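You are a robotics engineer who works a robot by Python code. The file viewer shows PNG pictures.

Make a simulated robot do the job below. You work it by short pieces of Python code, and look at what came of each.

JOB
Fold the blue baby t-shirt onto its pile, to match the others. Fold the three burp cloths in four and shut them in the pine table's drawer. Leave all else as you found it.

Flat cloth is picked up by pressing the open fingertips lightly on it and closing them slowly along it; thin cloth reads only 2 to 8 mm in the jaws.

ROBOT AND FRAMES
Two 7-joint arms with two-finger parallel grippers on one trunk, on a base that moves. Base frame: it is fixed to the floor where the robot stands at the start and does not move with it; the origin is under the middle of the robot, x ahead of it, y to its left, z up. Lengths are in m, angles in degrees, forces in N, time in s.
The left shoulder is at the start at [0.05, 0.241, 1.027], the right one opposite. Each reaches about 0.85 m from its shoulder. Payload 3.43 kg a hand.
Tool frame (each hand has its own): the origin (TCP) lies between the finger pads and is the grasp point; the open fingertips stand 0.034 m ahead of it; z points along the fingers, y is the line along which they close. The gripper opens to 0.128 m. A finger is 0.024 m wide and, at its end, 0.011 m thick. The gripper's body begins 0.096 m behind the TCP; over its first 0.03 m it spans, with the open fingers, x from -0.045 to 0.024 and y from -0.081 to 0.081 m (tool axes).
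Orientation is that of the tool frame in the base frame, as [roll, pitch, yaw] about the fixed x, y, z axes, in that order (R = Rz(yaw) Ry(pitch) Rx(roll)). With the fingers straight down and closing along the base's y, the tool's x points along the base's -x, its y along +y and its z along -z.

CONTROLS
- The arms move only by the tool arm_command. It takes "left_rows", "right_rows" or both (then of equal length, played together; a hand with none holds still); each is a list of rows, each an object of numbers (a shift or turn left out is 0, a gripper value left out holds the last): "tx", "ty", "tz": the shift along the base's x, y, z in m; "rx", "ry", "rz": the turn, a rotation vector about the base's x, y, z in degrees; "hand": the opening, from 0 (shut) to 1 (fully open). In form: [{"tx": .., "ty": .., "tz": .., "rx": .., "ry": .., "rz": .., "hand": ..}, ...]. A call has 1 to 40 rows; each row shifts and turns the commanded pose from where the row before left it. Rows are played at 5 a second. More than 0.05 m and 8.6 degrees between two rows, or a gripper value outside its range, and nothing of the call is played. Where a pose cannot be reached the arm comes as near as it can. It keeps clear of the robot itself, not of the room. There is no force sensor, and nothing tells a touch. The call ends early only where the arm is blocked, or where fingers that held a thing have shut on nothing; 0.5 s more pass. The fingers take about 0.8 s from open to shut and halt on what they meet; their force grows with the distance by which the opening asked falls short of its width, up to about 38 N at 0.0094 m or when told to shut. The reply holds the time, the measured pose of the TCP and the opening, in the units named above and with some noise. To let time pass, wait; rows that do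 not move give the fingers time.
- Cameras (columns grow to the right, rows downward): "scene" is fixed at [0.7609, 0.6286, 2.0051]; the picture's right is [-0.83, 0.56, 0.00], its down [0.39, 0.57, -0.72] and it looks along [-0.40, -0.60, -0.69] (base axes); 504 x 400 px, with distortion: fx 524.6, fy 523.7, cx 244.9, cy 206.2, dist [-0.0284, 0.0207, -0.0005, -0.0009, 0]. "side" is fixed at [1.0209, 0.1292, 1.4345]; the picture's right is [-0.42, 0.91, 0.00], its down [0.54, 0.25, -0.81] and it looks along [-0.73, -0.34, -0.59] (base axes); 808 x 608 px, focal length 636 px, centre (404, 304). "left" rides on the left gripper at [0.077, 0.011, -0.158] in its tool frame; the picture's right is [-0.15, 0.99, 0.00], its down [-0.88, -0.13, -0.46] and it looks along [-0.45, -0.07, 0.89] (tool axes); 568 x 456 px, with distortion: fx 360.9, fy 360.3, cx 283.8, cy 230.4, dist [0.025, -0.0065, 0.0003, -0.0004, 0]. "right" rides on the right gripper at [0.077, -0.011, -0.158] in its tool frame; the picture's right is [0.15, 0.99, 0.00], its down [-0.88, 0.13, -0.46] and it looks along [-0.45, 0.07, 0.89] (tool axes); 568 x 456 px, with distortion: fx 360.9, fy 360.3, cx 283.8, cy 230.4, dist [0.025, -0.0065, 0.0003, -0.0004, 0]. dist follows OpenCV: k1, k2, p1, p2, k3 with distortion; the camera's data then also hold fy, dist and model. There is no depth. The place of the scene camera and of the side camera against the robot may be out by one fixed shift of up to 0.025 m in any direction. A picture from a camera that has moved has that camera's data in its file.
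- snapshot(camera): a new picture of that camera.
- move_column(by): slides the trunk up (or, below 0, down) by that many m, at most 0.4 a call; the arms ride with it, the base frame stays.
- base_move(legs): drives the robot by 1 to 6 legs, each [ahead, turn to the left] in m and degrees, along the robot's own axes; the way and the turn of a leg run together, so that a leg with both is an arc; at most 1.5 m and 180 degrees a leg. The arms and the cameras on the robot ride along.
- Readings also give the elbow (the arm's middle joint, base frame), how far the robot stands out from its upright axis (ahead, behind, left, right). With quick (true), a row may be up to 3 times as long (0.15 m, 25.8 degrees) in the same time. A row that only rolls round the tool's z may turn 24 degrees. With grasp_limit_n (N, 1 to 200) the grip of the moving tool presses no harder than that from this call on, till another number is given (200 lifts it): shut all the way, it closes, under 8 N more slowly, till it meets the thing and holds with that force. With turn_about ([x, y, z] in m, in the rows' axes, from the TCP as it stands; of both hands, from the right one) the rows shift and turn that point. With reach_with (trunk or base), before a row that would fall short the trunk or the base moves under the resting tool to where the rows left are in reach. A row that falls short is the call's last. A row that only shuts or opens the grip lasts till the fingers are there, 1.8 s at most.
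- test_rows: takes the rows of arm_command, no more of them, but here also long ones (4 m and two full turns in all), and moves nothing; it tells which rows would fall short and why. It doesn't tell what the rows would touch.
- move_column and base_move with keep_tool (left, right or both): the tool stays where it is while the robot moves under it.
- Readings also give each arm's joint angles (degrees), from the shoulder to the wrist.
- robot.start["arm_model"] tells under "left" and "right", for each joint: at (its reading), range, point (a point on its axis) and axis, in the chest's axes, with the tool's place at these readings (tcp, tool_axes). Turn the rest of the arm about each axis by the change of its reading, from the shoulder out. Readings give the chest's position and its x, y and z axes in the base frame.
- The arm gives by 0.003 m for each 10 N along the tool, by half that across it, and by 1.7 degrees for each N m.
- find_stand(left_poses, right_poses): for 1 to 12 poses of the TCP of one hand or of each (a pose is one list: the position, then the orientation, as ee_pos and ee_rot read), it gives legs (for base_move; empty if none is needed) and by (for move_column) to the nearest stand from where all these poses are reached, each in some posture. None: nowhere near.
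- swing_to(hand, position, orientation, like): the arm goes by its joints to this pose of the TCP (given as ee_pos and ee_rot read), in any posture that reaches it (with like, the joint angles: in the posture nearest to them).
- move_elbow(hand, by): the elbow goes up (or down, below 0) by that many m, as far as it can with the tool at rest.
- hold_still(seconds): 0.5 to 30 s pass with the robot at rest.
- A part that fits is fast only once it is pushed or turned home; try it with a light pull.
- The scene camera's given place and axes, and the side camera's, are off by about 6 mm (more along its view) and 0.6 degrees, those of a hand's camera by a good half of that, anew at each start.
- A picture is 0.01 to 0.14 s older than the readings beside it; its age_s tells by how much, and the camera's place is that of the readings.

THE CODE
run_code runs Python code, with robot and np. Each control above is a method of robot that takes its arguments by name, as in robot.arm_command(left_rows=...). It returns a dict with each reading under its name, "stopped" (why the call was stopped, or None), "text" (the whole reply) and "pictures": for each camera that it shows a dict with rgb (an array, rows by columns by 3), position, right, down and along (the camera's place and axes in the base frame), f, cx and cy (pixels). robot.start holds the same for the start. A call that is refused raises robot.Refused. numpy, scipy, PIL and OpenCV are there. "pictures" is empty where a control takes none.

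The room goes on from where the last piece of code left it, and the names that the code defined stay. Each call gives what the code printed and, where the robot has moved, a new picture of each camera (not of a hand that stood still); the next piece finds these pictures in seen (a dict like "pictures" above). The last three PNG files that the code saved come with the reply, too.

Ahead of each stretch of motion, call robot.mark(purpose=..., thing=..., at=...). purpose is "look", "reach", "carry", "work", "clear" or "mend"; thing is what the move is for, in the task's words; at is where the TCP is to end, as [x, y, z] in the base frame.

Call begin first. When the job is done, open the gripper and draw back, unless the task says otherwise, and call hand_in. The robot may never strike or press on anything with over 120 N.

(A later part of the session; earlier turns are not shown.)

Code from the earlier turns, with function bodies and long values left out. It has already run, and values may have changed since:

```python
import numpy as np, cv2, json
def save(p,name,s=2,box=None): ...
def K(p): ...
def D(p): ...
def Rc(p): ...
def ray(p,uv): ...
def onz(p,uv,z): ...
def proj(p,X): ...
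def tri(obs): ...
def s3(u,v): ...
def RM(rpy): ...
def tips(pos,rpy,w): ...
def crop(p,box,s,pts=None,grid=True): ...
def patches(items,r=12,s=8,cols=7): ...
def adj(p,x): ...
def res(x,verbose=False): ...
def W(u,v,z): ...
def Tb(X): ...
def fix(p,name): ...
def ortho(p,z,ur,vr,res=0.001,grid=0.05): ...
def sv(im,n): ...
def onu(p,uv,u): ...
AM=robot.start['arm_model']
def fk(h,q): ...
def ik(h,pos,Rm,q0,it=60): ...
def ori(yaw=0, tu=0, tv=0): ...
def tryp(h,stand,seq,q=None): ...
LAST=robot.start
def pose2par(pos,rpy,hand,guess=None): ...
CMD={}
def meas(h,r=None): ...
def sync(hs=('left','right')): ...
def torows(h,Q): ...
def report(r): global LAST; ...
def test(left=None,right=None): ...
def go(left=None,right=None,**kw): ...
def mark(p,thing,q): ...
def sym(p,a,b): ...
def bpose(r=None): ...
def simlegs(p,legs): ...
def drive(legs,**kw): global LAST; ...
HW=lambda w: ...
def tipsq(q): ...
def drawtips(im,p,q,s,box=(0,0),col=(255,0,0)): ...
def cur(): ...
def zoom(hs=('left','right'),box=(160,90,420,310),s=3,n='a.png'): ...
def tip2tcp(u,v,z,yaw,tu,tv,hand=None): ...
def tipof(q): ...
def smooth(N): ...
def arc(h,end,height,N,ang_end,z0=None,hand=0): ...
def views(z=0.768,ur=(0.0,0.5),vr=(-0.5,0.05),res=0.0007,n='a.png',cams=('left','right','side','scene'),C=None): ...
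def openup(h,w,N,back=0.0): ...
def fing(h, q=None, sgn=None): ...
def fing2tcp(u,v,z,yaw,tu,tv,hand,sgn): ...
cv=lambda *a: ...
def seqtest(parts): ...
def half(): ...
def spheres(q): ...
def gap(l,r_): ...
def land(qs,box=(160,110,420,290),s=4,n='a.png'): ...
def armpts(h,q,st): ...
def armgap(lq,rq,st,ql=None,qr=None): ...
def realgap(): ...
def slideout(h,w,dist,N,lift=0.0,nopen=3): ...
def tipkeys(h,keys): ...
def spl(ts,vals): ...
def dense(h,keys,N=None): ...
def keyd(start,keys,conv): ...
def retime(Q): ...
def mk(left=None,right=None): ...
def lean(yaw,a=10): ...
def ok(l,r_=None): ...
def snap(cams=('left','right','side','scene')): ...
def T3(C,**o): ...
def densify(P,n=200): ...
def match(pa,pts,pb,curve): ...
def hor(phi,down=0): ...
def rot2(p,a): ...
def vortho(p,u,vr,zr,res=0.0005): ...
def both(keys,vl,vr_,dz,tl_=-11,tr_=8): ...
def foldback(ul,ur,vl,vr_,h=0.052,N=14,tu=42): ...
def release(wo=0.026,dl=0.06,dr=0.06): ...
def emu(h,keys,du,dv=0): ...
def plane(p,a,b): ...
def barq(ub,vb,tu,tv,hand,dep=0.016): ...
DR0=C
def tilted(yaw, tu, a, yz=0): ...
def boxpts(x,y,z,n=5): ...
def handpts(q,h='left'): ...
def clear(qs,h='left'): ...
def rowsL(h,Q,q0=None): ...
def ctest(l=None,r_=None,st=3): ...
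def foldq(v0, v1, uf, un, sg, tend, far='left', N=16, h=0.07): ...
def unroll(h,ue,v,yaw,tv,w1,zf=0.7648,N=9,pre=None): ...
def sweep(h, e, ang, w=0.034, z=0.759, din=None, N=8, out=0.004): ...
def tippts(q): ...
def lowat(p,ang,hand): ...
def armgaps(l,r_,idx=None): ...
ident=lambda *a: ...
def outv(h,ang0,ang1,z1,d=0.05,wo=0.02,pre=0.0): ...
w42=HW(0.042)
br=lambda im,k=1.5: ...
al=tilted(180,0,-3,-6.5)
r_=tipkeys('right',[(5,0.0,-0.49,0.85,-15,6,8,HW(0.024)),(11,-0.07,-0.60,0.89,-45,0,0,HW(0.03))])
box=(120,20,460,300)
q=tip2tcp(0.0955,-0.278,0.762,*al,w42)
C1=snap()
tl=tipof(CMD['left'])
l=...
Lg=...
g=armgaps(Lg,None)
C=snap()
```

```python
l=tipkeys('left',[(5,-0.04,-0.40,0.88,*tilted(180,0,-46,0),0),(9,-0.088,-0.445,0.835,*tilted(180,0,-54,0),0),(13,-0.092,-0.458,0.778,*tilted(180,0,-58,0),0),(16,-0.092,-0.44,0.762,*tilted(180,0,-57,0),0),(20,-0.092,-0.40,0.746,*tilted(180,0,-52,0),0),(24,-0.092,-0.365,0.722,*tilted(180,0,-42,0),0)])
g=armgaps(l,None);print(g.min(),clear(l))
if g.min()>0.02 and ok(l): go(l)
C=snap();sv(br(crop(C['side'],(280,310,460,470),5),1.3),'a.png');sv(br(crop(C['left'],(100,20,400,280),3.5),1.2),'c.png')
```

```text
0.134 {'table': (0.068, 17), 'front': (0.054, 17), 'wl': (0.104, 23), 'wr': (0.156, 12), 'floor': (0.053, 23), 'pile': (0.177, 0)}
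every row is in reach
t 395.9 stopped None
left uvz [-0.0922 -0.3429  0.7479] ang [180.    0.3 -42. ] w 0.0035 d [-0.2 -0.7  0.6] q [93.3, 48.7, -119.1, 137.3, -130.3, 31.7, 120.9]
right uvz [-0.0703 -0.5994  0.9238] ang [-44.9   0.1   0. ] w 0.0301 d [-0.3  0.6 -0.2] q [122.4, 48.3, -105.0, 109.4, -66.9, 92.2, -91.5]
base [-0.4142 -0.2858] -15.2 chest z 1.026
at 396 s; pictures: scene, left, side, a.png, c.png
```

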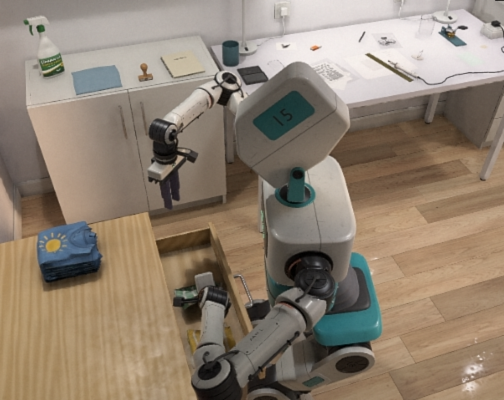

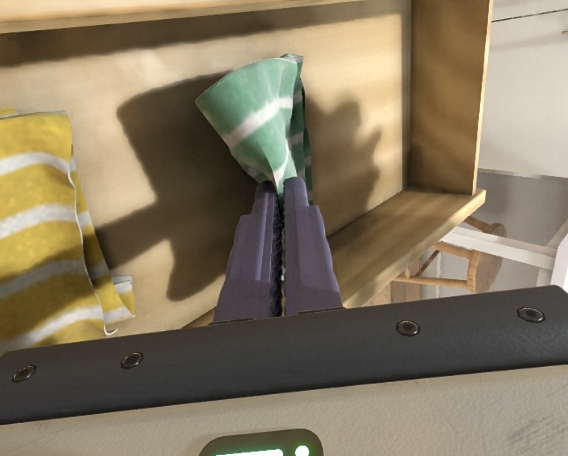

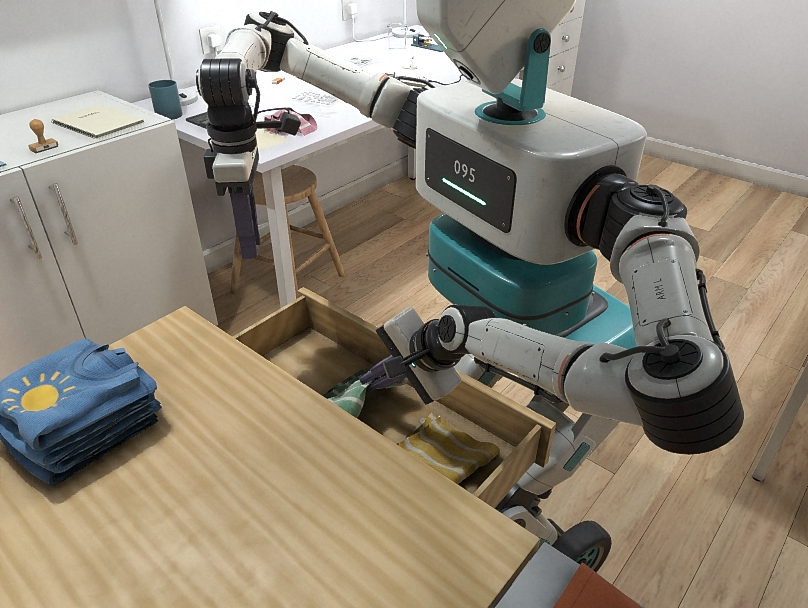

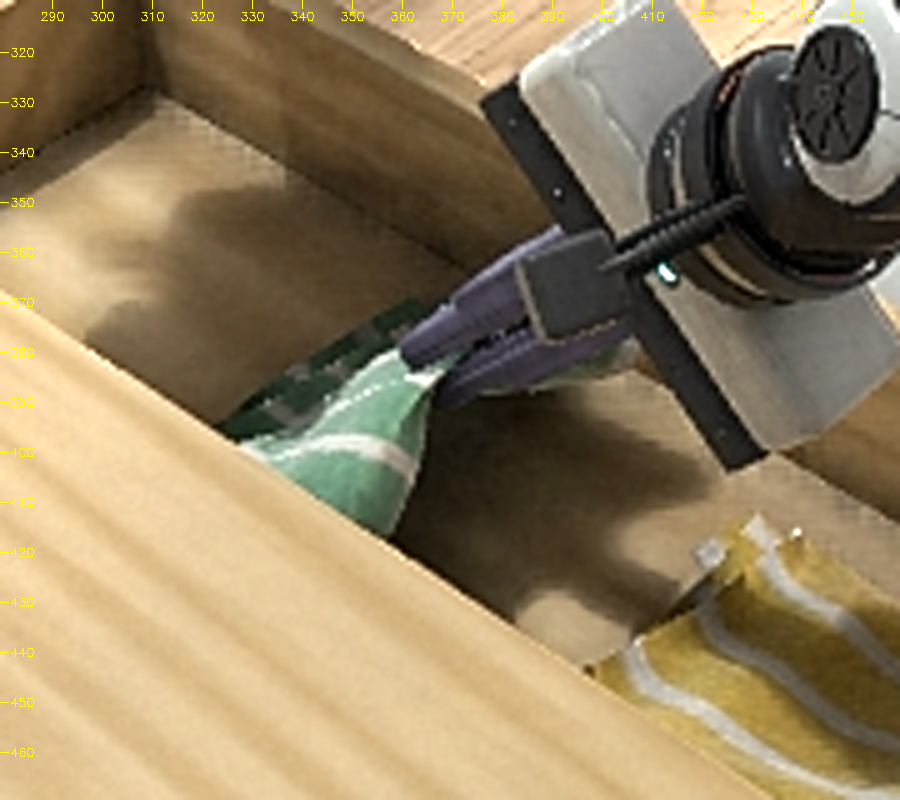

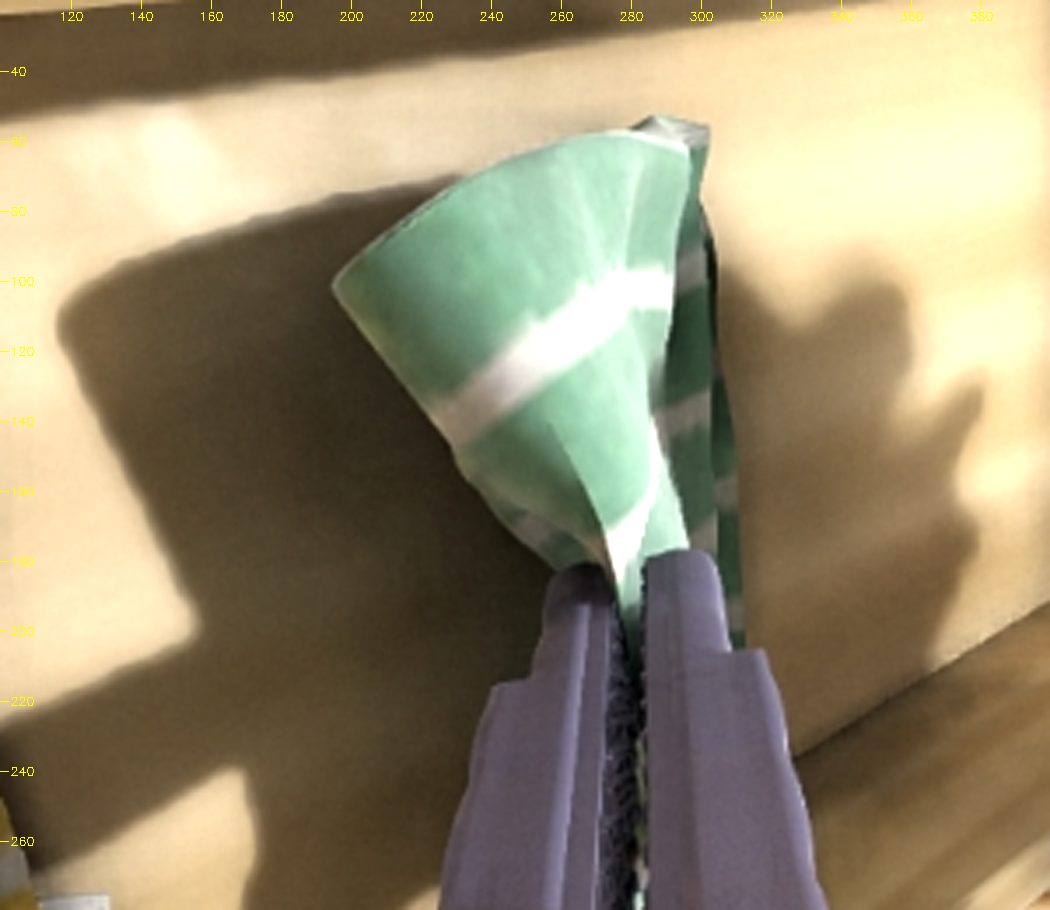

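```python
l=tipkeys('left',[(4,-0.092,-0.344,0.698,*tilted(180,0,-31,0),0),(7,-0.092,-0.336,0.680,*tilted(180,0,-22,0),0)])
mark('carry','green burp cloth',l[-1]);go(l)
w=HW(0.036)
l=tipkeys('left',[(1,-0.092,-0.336,0.680,*tilted(180,0,-21,0),HW(0.012)),(6,-0.092,-0.320,0.681,*tilted(180,0,-8,0),w),(7,-0.092,-0.319,0.684,*tilted(180,0,-7,0),w),(12,-0.092,-0.312,0.77,*tilted(180,0,-6,0),w),(17,-0.075,-0.25,0.87,*tilted(150,0,-10,0),w)])
print(clear(l))
if ok(l): mark('clear','green burp cloth',l[-1]);go(l)
C=snap();sv(br(crop(C['side'],(280,320,520,510),4),1.3),'a.png');sv(br(ortho(C['left'],0.675,(-0.2,0.02),(-0.52,-0.09),0.0005),1.2),'c.png')
print(LAST['text'])
```

```text
t 397.6 stopped None
left uvz [-0.0916 -0.3241  0.7124] ang [179.9  -0.1 -22. ] w 0.0035 d [ 0.4 -0.8  0.9] q [99.6, 34.6, -122.0, 132.0, -114.0, 45.3, 119.7]
right uvz [-0.0704 -0.5995  0.9236] ang [-44.9   0.1  -0.1] w 0.0301 d [-0.4  0.5 -0.4] q [122.3, 48.3, -105.1, 109.5, -67.1, 92.1, -91.4]
base [-0.4142 -0.2858] -15.2 chest z 1.0273
{'table': (0.069, 0), 'front': (0.06, 0), 'wl': (0.111, 0), 'wr': (0.244, 6), 'floor': (0.011, 1), 'pile': (0.222, 6)}
every row is in reach
t 401.5 stopped None
left uvz [-0.075  -0.2441  0.9048] ang [149.8  -0.  -10.4] w 0.0365 d [-0.  -0.   1.3] q [121.9, 49.2, -99.2, 132.2, -65.7, 77.4, 65.9]
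right uvz [-0.0704 -0.5994  0.9237] ang [-44.9   0.1   0. ] w 0.0301 d [-0.4  0.6 -0.3] q [122.2, 48.4, -105.1, 109.6, -67.2, 91.9, -91.4]
base [-0.4142 -0.2858] -15.2 chest z 1.0282
t: 401.5
left_ee_pos: [0.3968, -0.1204, 0.9048]
left_ee_rot: [171.0, -5.2, -45.7]
left_width: 0.0365
left_joint angles: [121.9, 49.2, -99.2, 132.2, -65.7, 77.4, 65.9]
left_elbow: [0.503, 0.206, 1.14]
right_ee_pos: [0.3038, -0.4633, 0.9237]
right_ee_rot: [179.9, 0.1, 119.2]
right_width: 0.0301
right_joint angles: [122.2, 48.4, -105.1, 109.6, -67.2, 91.9, -91.4]
right_elbow: [0.03, -0.587, 1.141]
left joints allow a turn about the tool's z of: [240.0, -130.0]
trunk travel left (down, up): [-0.199, 0.203]
robot x, y, heading: [0.0592, -0.0674, -31.1]
stands out: [0.46, 0.28, 0.52, 0.53]
chest position: [0.062, -0.069, 1.0282]
chest axes: [[0.8568, -0.5157, 0.0001], [0.5157, 0.8568, -0.0002], [0.0, 0.0002, 1.0]]
at 402 s; pictures: scene, left, side, a.png, c.png
```

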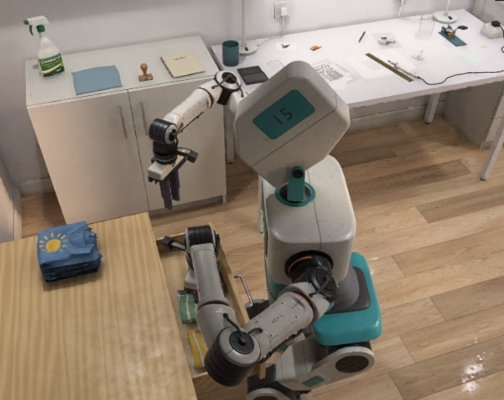

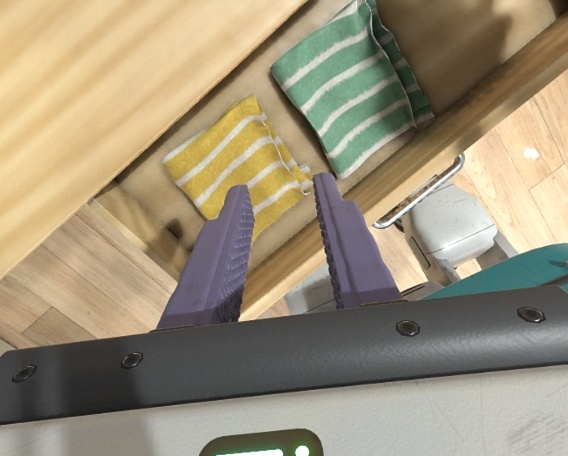

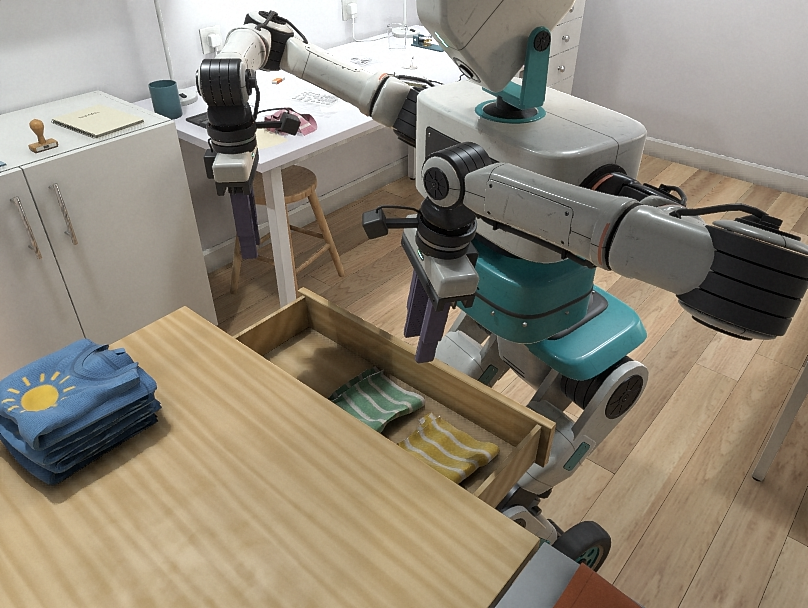

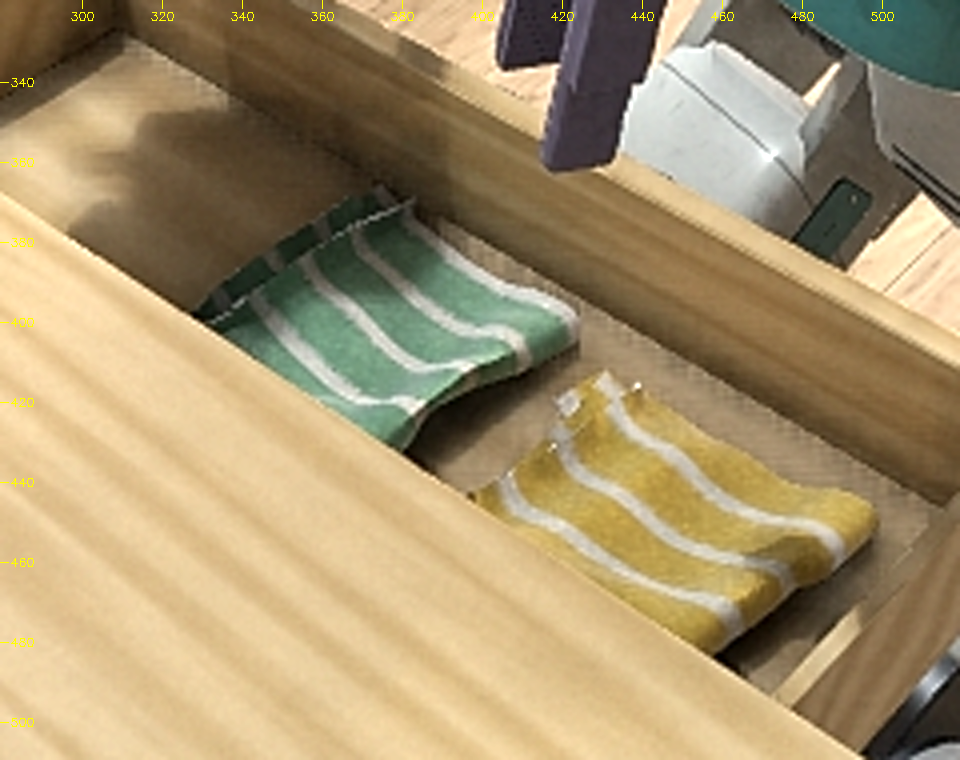

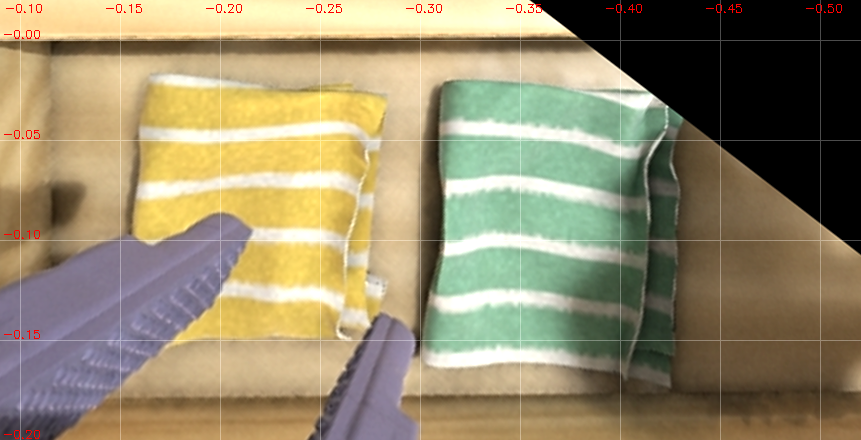

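```python
views(0.745,(-1.0,-0.45),(-1.55,-1.05),0.0009,'a.png',('side','scene'),C=DR0)
sv(np.hstack([ortho(C['side'],0.0,(-1.5,0.3),(-1.7,0.6),0.004,0.25),ortho(C['scene'],0.0,(-1.5,0.3),(-1.7,0.6),0.004,0.25)]),'b.png')
sv(crop(DR0['side'],(235,90,345,155),10),'c.png')
print('rack foot',Tb(onz(C['side'],(758,479),0.0)),'stool feet',[Tb(onz(C['scene'],p,0.0)).round(2) for p in[(281,196),(327,176)]],'desk leg',Tb(onz(C['side'],(296,356),0.0)))
```

```text
rack foot [-1.0651  0.1797  0.    ] stool feet [array([-0.77, -1.41,  0.  ]), array([-1.08, -1.49,  0.  ])] desk leg [-0.584  -1.1876  0.    ]
at 402 s; pictures: a.png, b.png, c.png
```

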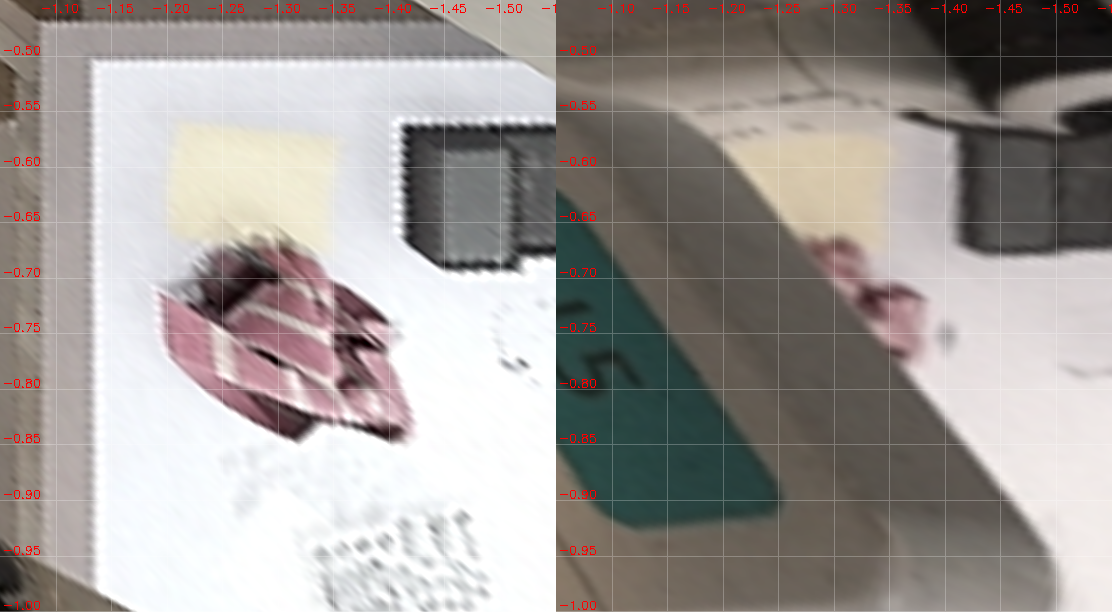

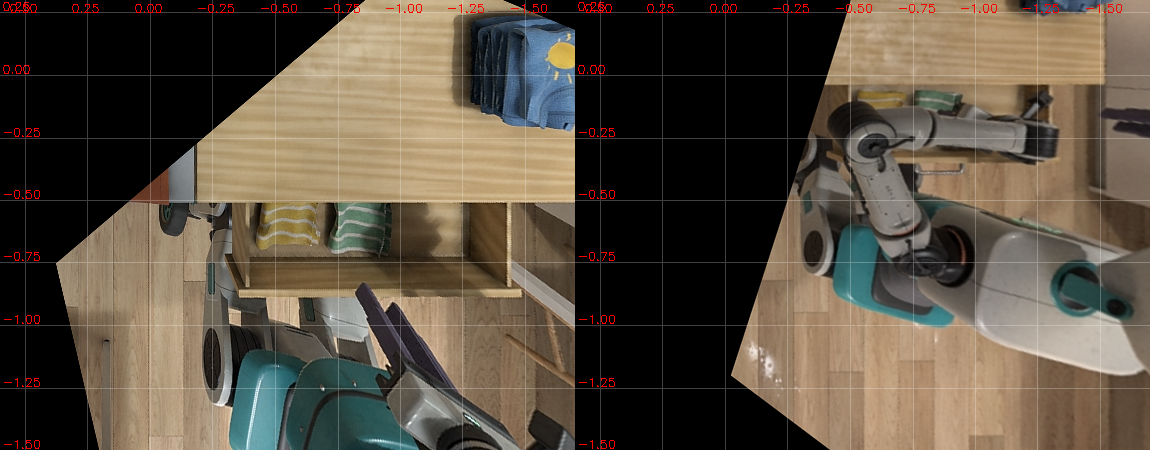

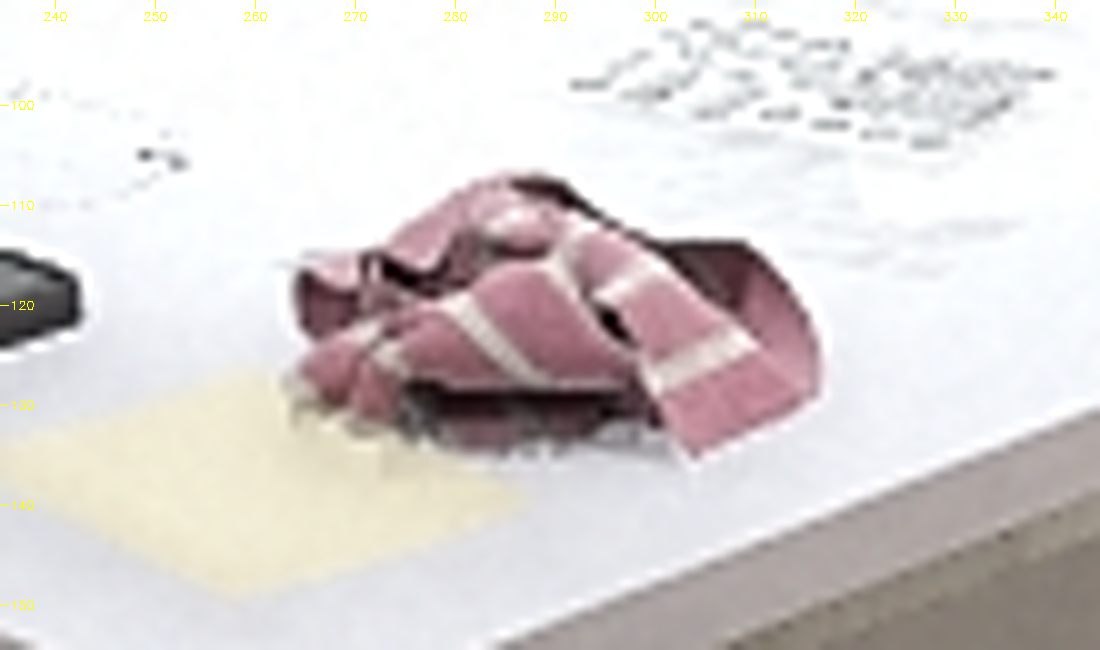

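```python
legs=[[-0.21,-12],[0,-63],[0.48,0]];print(simlegs(bpose(),legs))
robot.mark(purpose='reach',thing='pink burp cloth',at=[float(a) for a in W(-0.73,-1.21,0.78)])
drive(legs)
C=snap()
```

```text
[ -0.6112  -0.69   -90.18  ]
t 408.5 stopped None
left uvz [-0.4754 -1.0037  0.9041] ang [75.3 -9.8 -2.7] w 0.0365 d [0. 0. 0.] q [123.3, 48.7, -100.6, 132.1, -65.1, 76.6, 65.8]
right uvz [-0.8158 -1.1028  0.9241] ang [-119.5   -0.    -0.1] w 0.0301 d [0. 0. 0.] q [122.2, 48.3, -104.9, 109.4, -67.1, 92.2, -91.5]
base [-0.6046 -0.6877] -90.1 chest z 1.0271
at 408 s; pictures: scene, right, left, side
```

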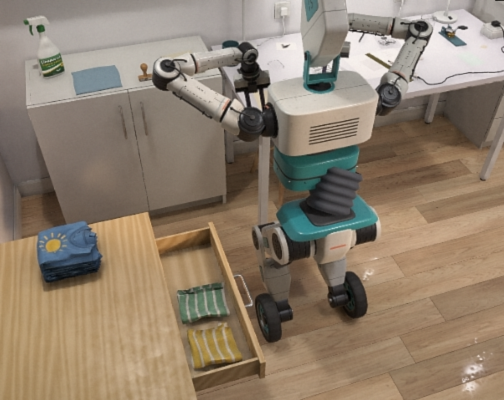

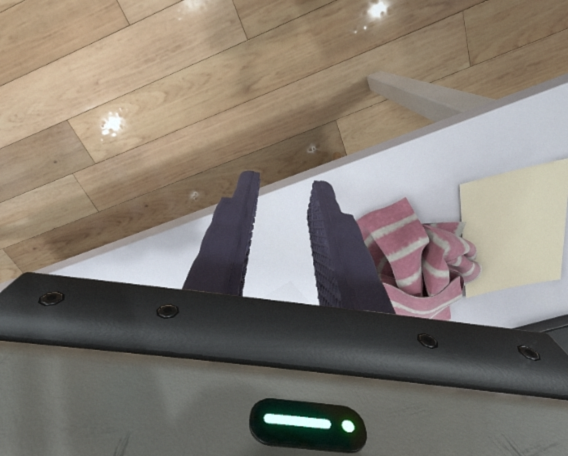

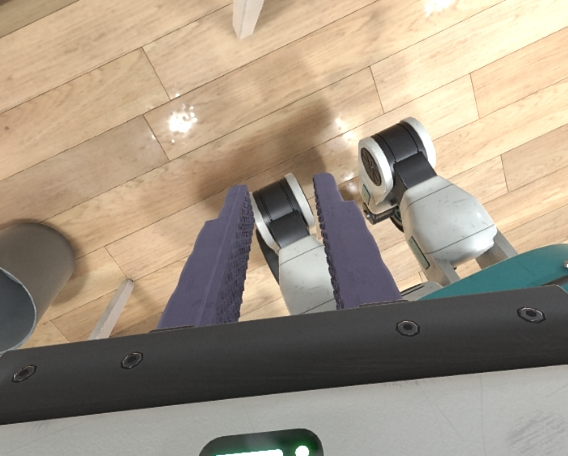

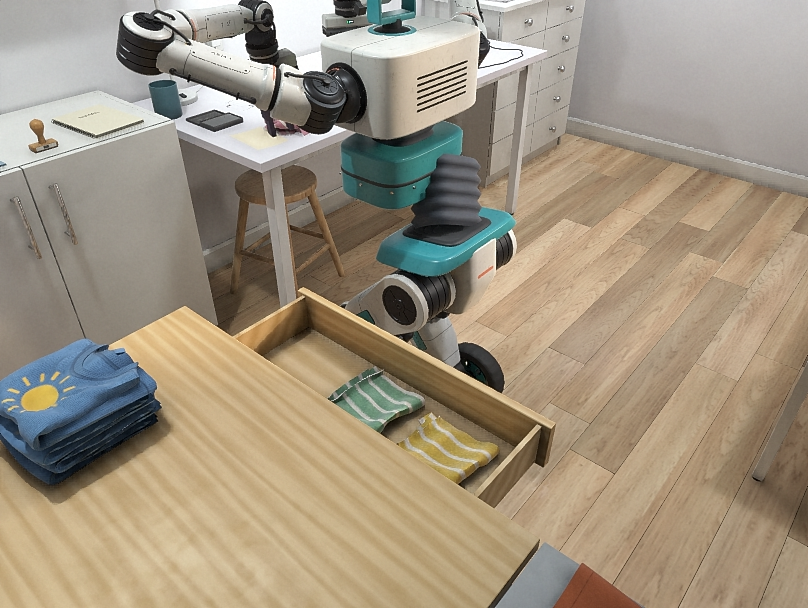

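```python
sv(crop(C['right'],(340,140,568,330),5),'a.png')
RP0=C['right']
print('corner',Tb(tri([(C['right'],(407,197.5)),(DR0['side'],(303.8,135.5))])[0]),tri([(C['right'],(407,197.5)),(DR0['side'],(303.8,135.5))])[1])
for a,b in(((460,183.5),(287.5,139)),((465.5,297),(259,126.5))):
    X,e=tri([(C['right'],a),(DR0['side'],b)]);print('note',Tb(X),e)
print([Tb(onz(C['right'],uv,0.742))[:2].round(4) for uv in[(407,197.5),(362,218),(422,225)]])
for yw in(-45,-30,-15,0):
    r_=tipkeys('right',[(16,-0.73,-1.205,0.78,yw,0,0,HW(0.028)),(19,-0.73,-1.205,0.74,yw,0,0,HW(0.028))]);print(yw,end=' ');ctest(None,r_,2)
print(AM['right']['range'])
```

```text
corner [-0.7201 -1.204   0.7408] [0.0018, 0.0018]
note [-0.6665 -1.2093  0.7434] [0.0009, 0.0009]
note [-0.6816 -1.3557  0.7407] [0.0001, 0.0001]
[array([-0.7192, -1.2051]), array([-0.7683, -1.2112]), array([-0.711 , -1.2419])]
-45 every row is in reach
-30 right hand would fall short: row 7, 8, 9, 10 (row 7: joint 7 at its end (1 is at the shoulder); short by 0.005 m and 2.0 degrees; another posture of the arm reaches the last pose; with reach_with the robot looks for a place from which the rows are in reach)
-15 right hand would fall short: row 6, 7, 8, 9, 10 (row 6: joint 7 at its end (1 is at the shoulder); short by 0.005 m and 3.0 degrees; another posture of the arm reaches the last pose; with reach_with the robot looks for a place from which the rows are in reach)
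0 right hand would fall short: row 6, 7, 8, 9, 10 (row 6: joint 7 at its end (1 is at the shoulder); short by 0.02 m and 14.0 degrees; another posture of the arm reaches the last pose; with reach_with the robot looks for a place from which the rows are in reach)
[[-66.0, 170.0], [-23.0, 147.0], [-147.0, 147.0], [2.0, 144.0], [-164.0, 164.0], [-115.0, 115.0], [-172.0, 172.0]]
at 408 s; pictures: scene, side, a.png
```

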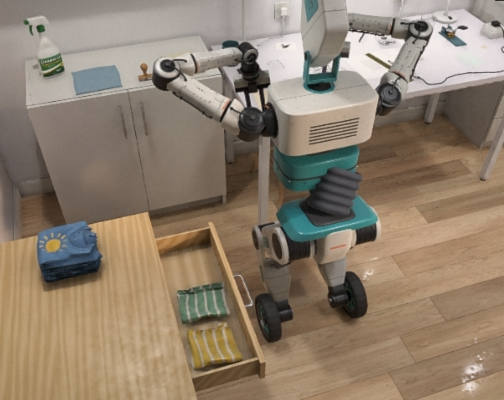

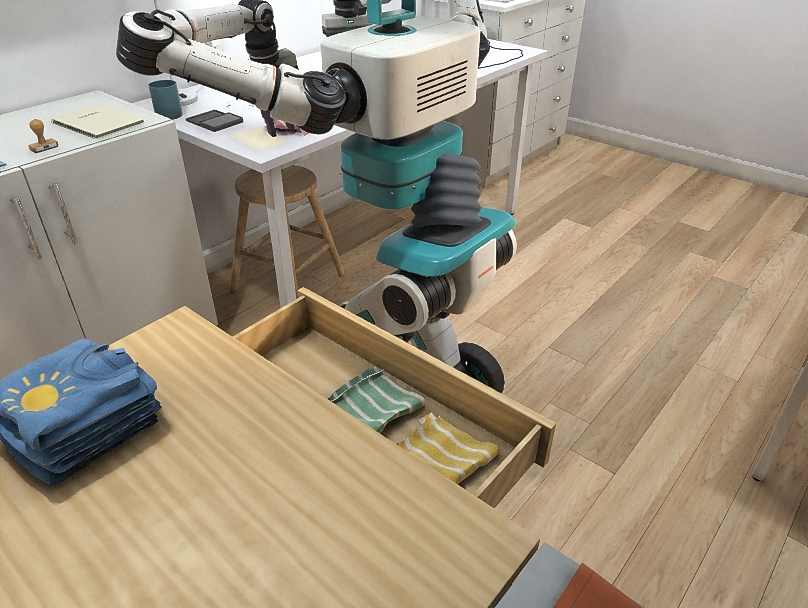

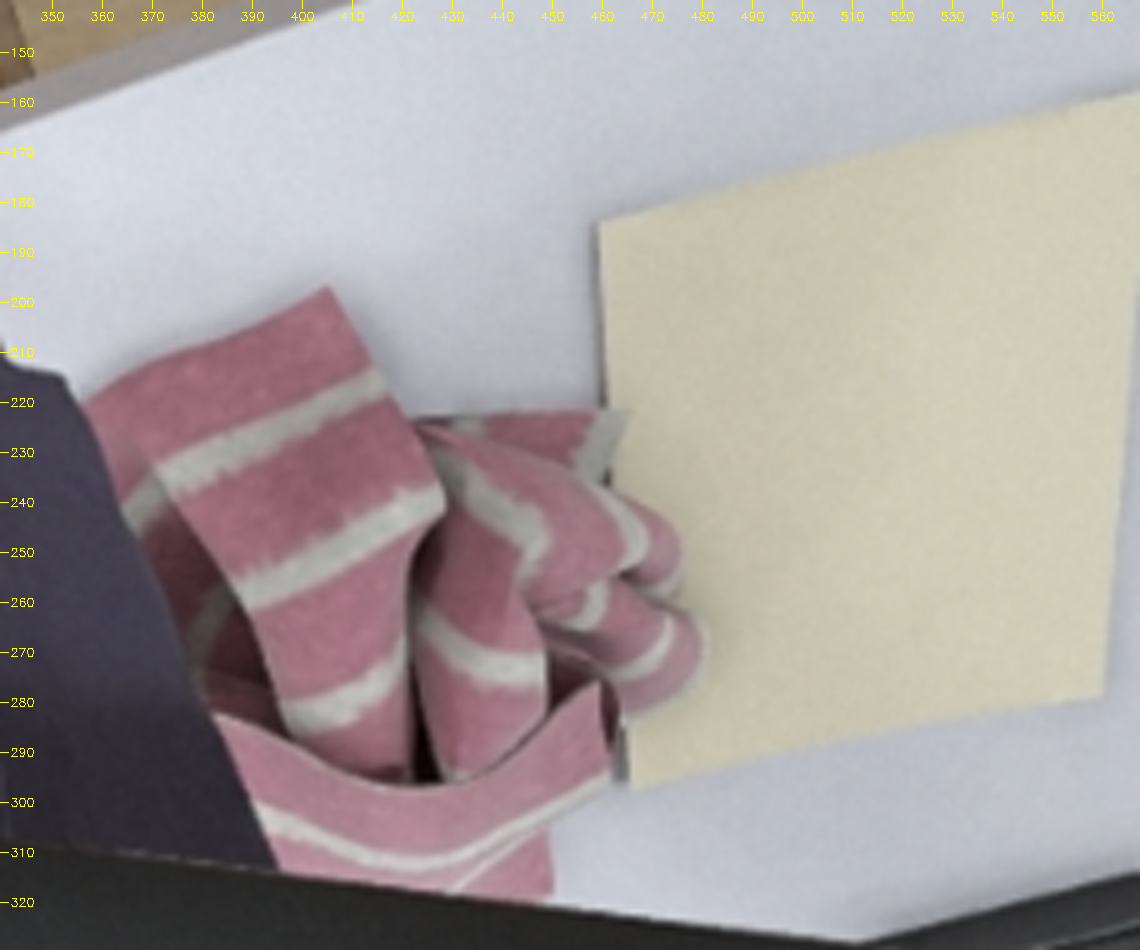

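```python
import inspect
C=snap()
sv(np.hstack([C['right']['rgb'],C['left']['rgb']]),'a.png')
views(0.742,(-0.86,-0.56),(-1.42,-1.12),0.0005,'b.png',('right','left'),C=C)
```

```text
at 408 s; pictures: a.png, b.png
```

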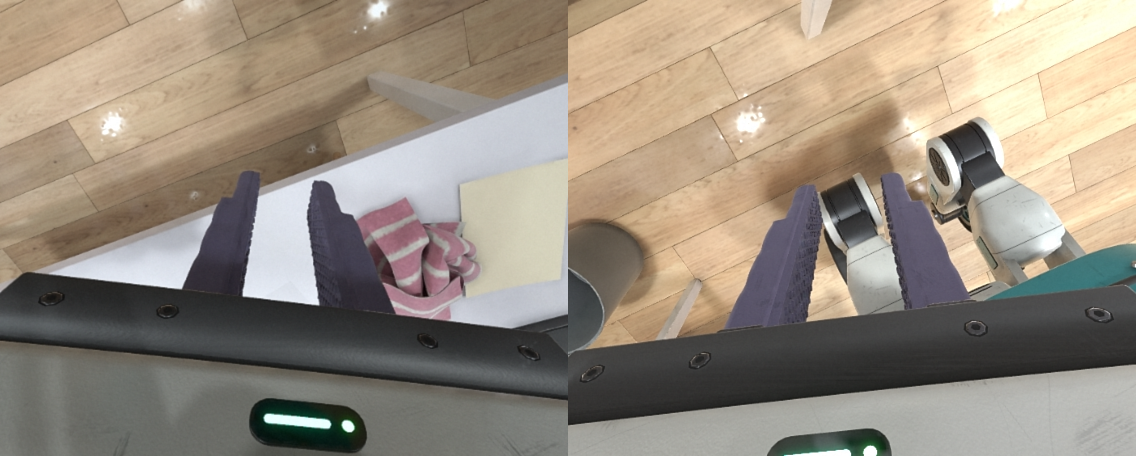

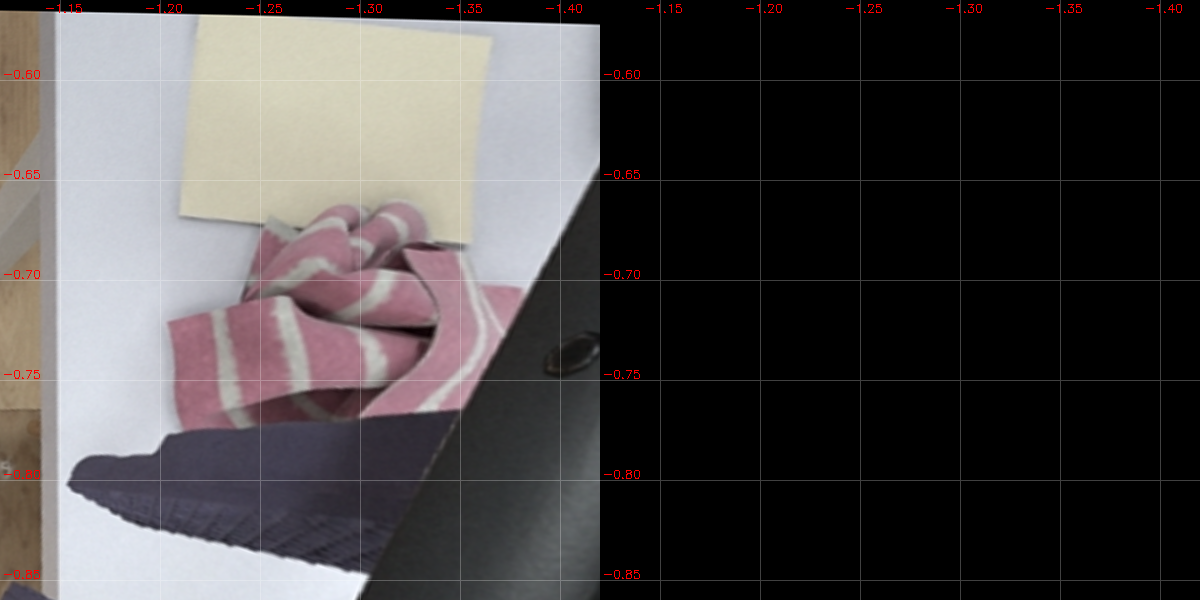

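```python
RP1=C
cn=np.array([-0.7195,-1.2045]);dg=np.array([-0.60,-0.80])
c=cn+0.025*dg
r_=tipkeys('right',[(6,-0.765,-1.178,0.85,-78,0,0,HW(0.027)),(12,*c,0.775,-45,0,0,HW(0.027))])
print(ok(None,r_));print(armgaps(None,r_))
fin=tip2tcp(*c,0.739,-45,0,0,HW(0.027))
im=crop(C['right'],(330,170,500,330),5);drawtips(im,C['right'],fin,5,(330,170));sv(im,'a.png')
```

```text
every row is in reach
True
[0.22  0.209 0.209 0.219 0.222]
at 408 s; pictures: scene, side, a.png
```

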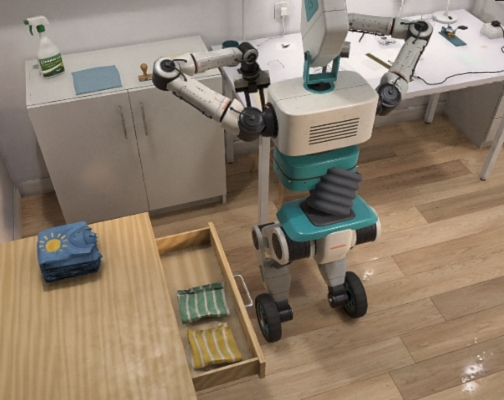

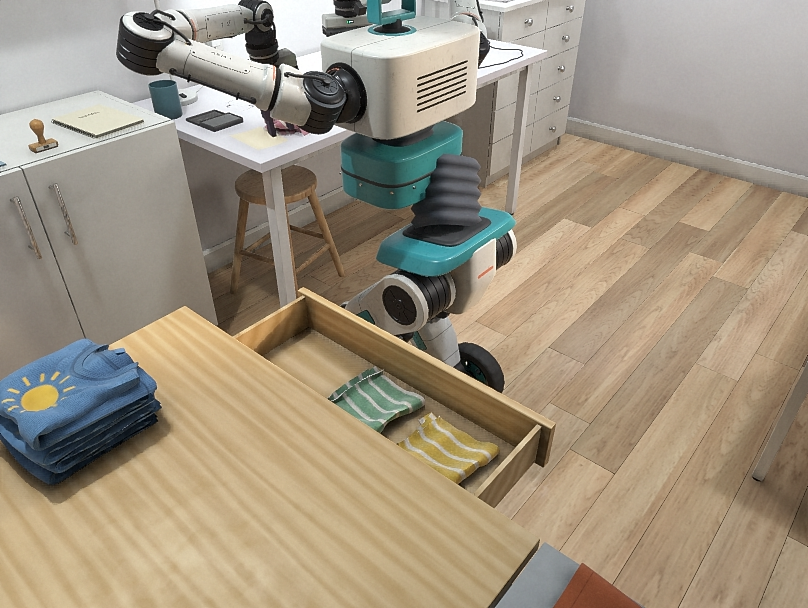

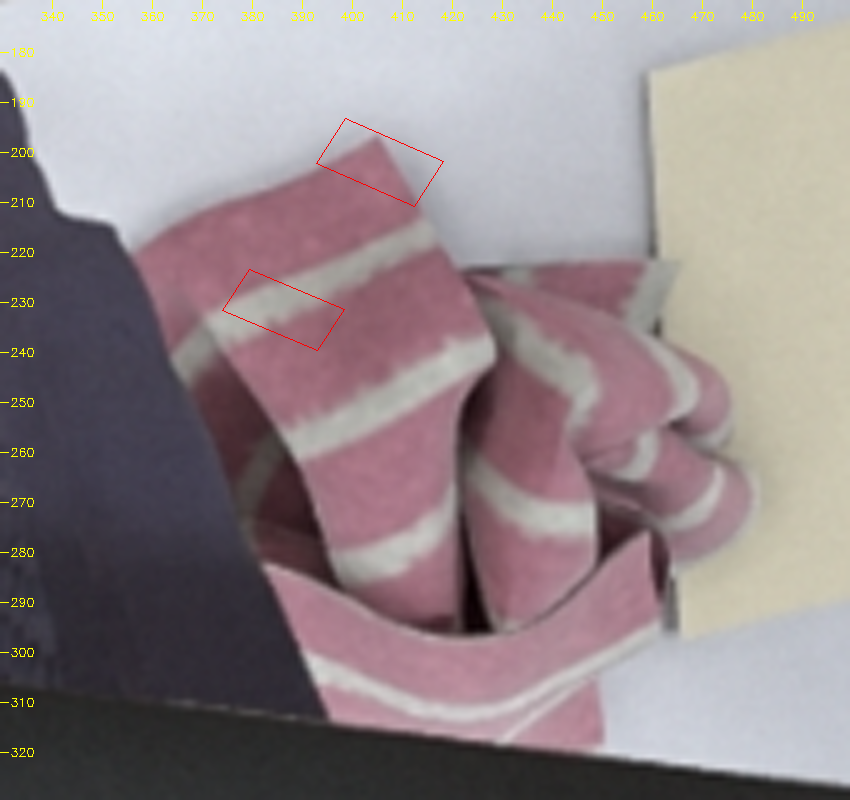

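```python
mark('reach','pink burp cloth',fin)
go(None,r_)
C=snap()
im=crop(C['right'],(170,120,450,330),4);drawtips(im,C['right'],fin,4,(170,120));sv(im,'a.png')
```

```text
t 411.4 stopped None
left uvz [-0.4755 -1.0043  0.9041] ang [75.3 -9.8 -2.7] w 0.0365 d [-0.  -0.6  0. ] q [123.4, 48.7, -100.6, 132.1, -65.0, 76.6, 65.8]
right uvz [-0.7346 -1.2252  0.8084] ang [-45.2  -0.3   0.1] w 0.0271 d [-0.1 -0.7 -0.6] q [100.2, 25.2, -102.6, 79.0, -79.4, 84.0, -172.4]
base [-0.6045 -0.6882] -90.1 chest z 1.0268
at 411 s; pictures: scene, right, side, a.png
```

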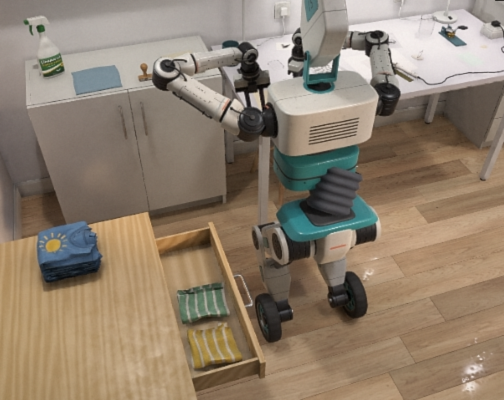

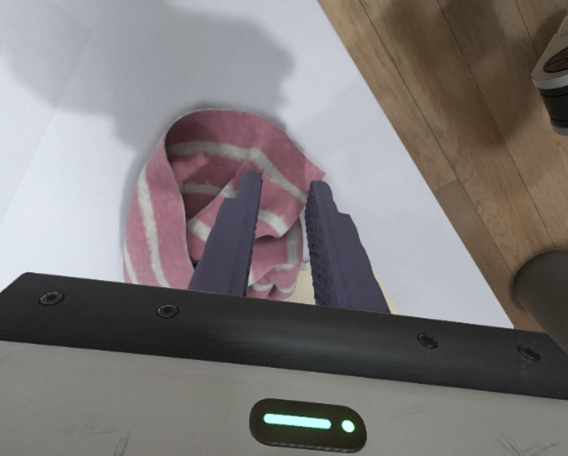

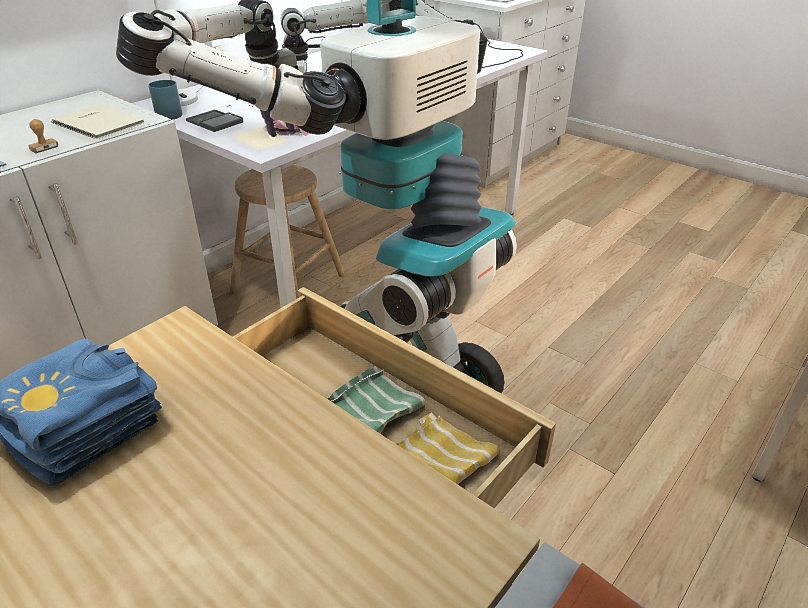

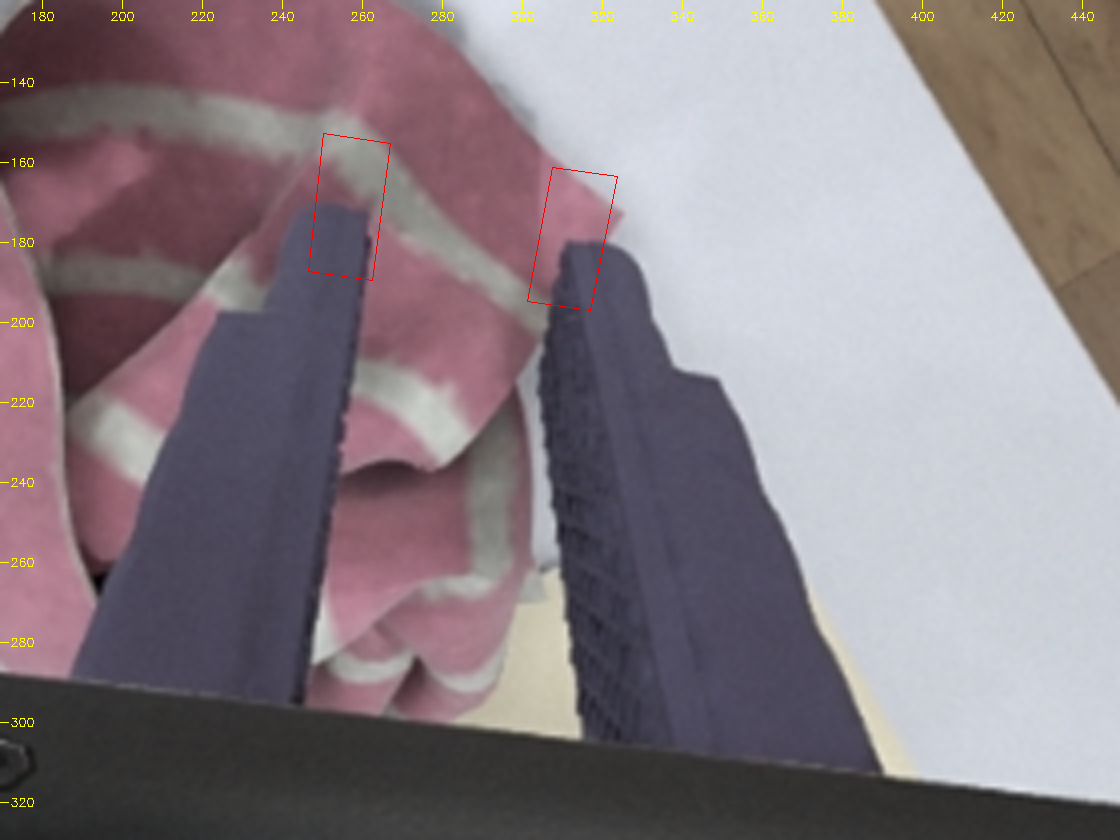

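```python
RP2=C
for a,b in(((405.3,197),(324.5,173)),((416.5,215.5),(303.5,198.5)),((428,239),(282,233)),((372,234),(256,152)),((387,258),(226,188)),((465,221.5),(305,269))):
    X,e=tri([(RP1['right'],a),(RP2['right'],b)]);print(Tb(X).round(4),e)
sv(np.hstack([ortho(RP1['right'],0.743,(-0.84,-0.64),(-1.36,-1.16),0.0004),ortho(RP2['right'],0.743,(-0.84,-0.64),(-1.36,-1.16),0.0004)]),'a.png')
```

```text
[-0.722  -1.2014  0.7466] [0.0005, 0.0005]
[-0.7177 -1.2214  0.7538] [0.001, 0.001]
[-0.7147 -1.2415  0.772 ] [0.0005, 0.0005]
[-0.7628 -1.2259  0.7559] [0.0015, 0.0015]
[-0.7573 -1.2517  0.7673] [0.0005, 0.0005]
[-0.667  -1.2553  0.7408] [0.0007, 0.0007]
at 411 s; pictures: a.png
```

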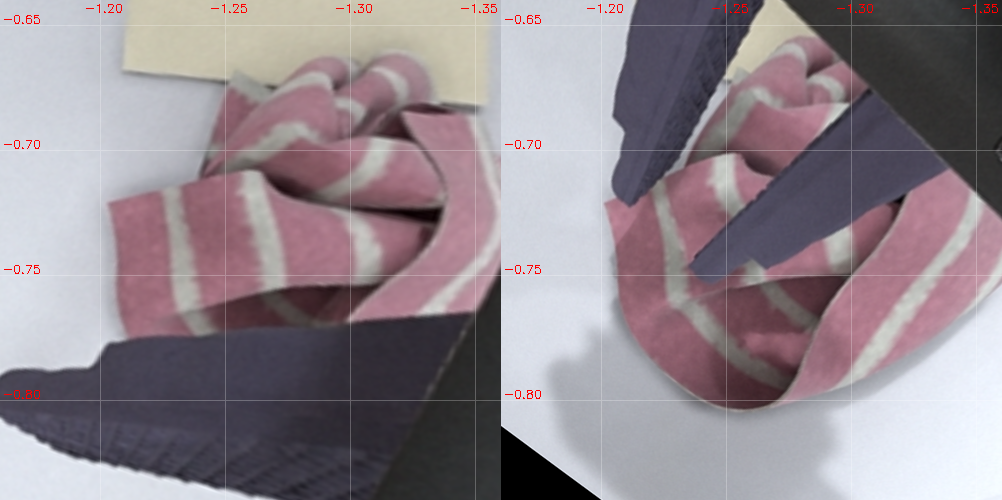

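```python
cn=np.array([-0.722,-1.2014]);c=cn+0.0225*dg;w=0.027
a=tipkeys('right',[(2,*c,0.755,-45,0,0,HW(w)),(5,*c,0.7395,-45,0,0,HW(w))])
s_=[tip2tcp(*c,0.7395,-45,0,0,HW(w)*(1-k/7)) for k in range(1,8)]
mark('reach','pink burp cloth',s_[-1])
r=go(None,np.vstack([a,a[-1],s_,s_[-1]]))
C=snap();sv(crop(C['right'],(170,100,450,330),4),'a.png')
```

```text
t 415.4 stopped None
left uvz [-0.4753 -1.0041  0.9042] ang [75.3 -9.8 -2.7] w 0.0365 d [ 0.1 -0.4  0.1] q [123.4, 48.7, -100.6, 132.1, -65.0, 76.6, 65.8]
right uvz [-0.7354 -1.2204  0.7759] ang [-45.3   0.3  -0.4] w 0.0024 d [ 0.1 -1.   2.4] q [97.1, 26.3, -103.7, 81.4, -82.2, 80.2, -170.8]
base [-0.6045 -0.6882] -90.1 chest z 1.0268
at 415 s; pictures: scene, right, side, a.png
```

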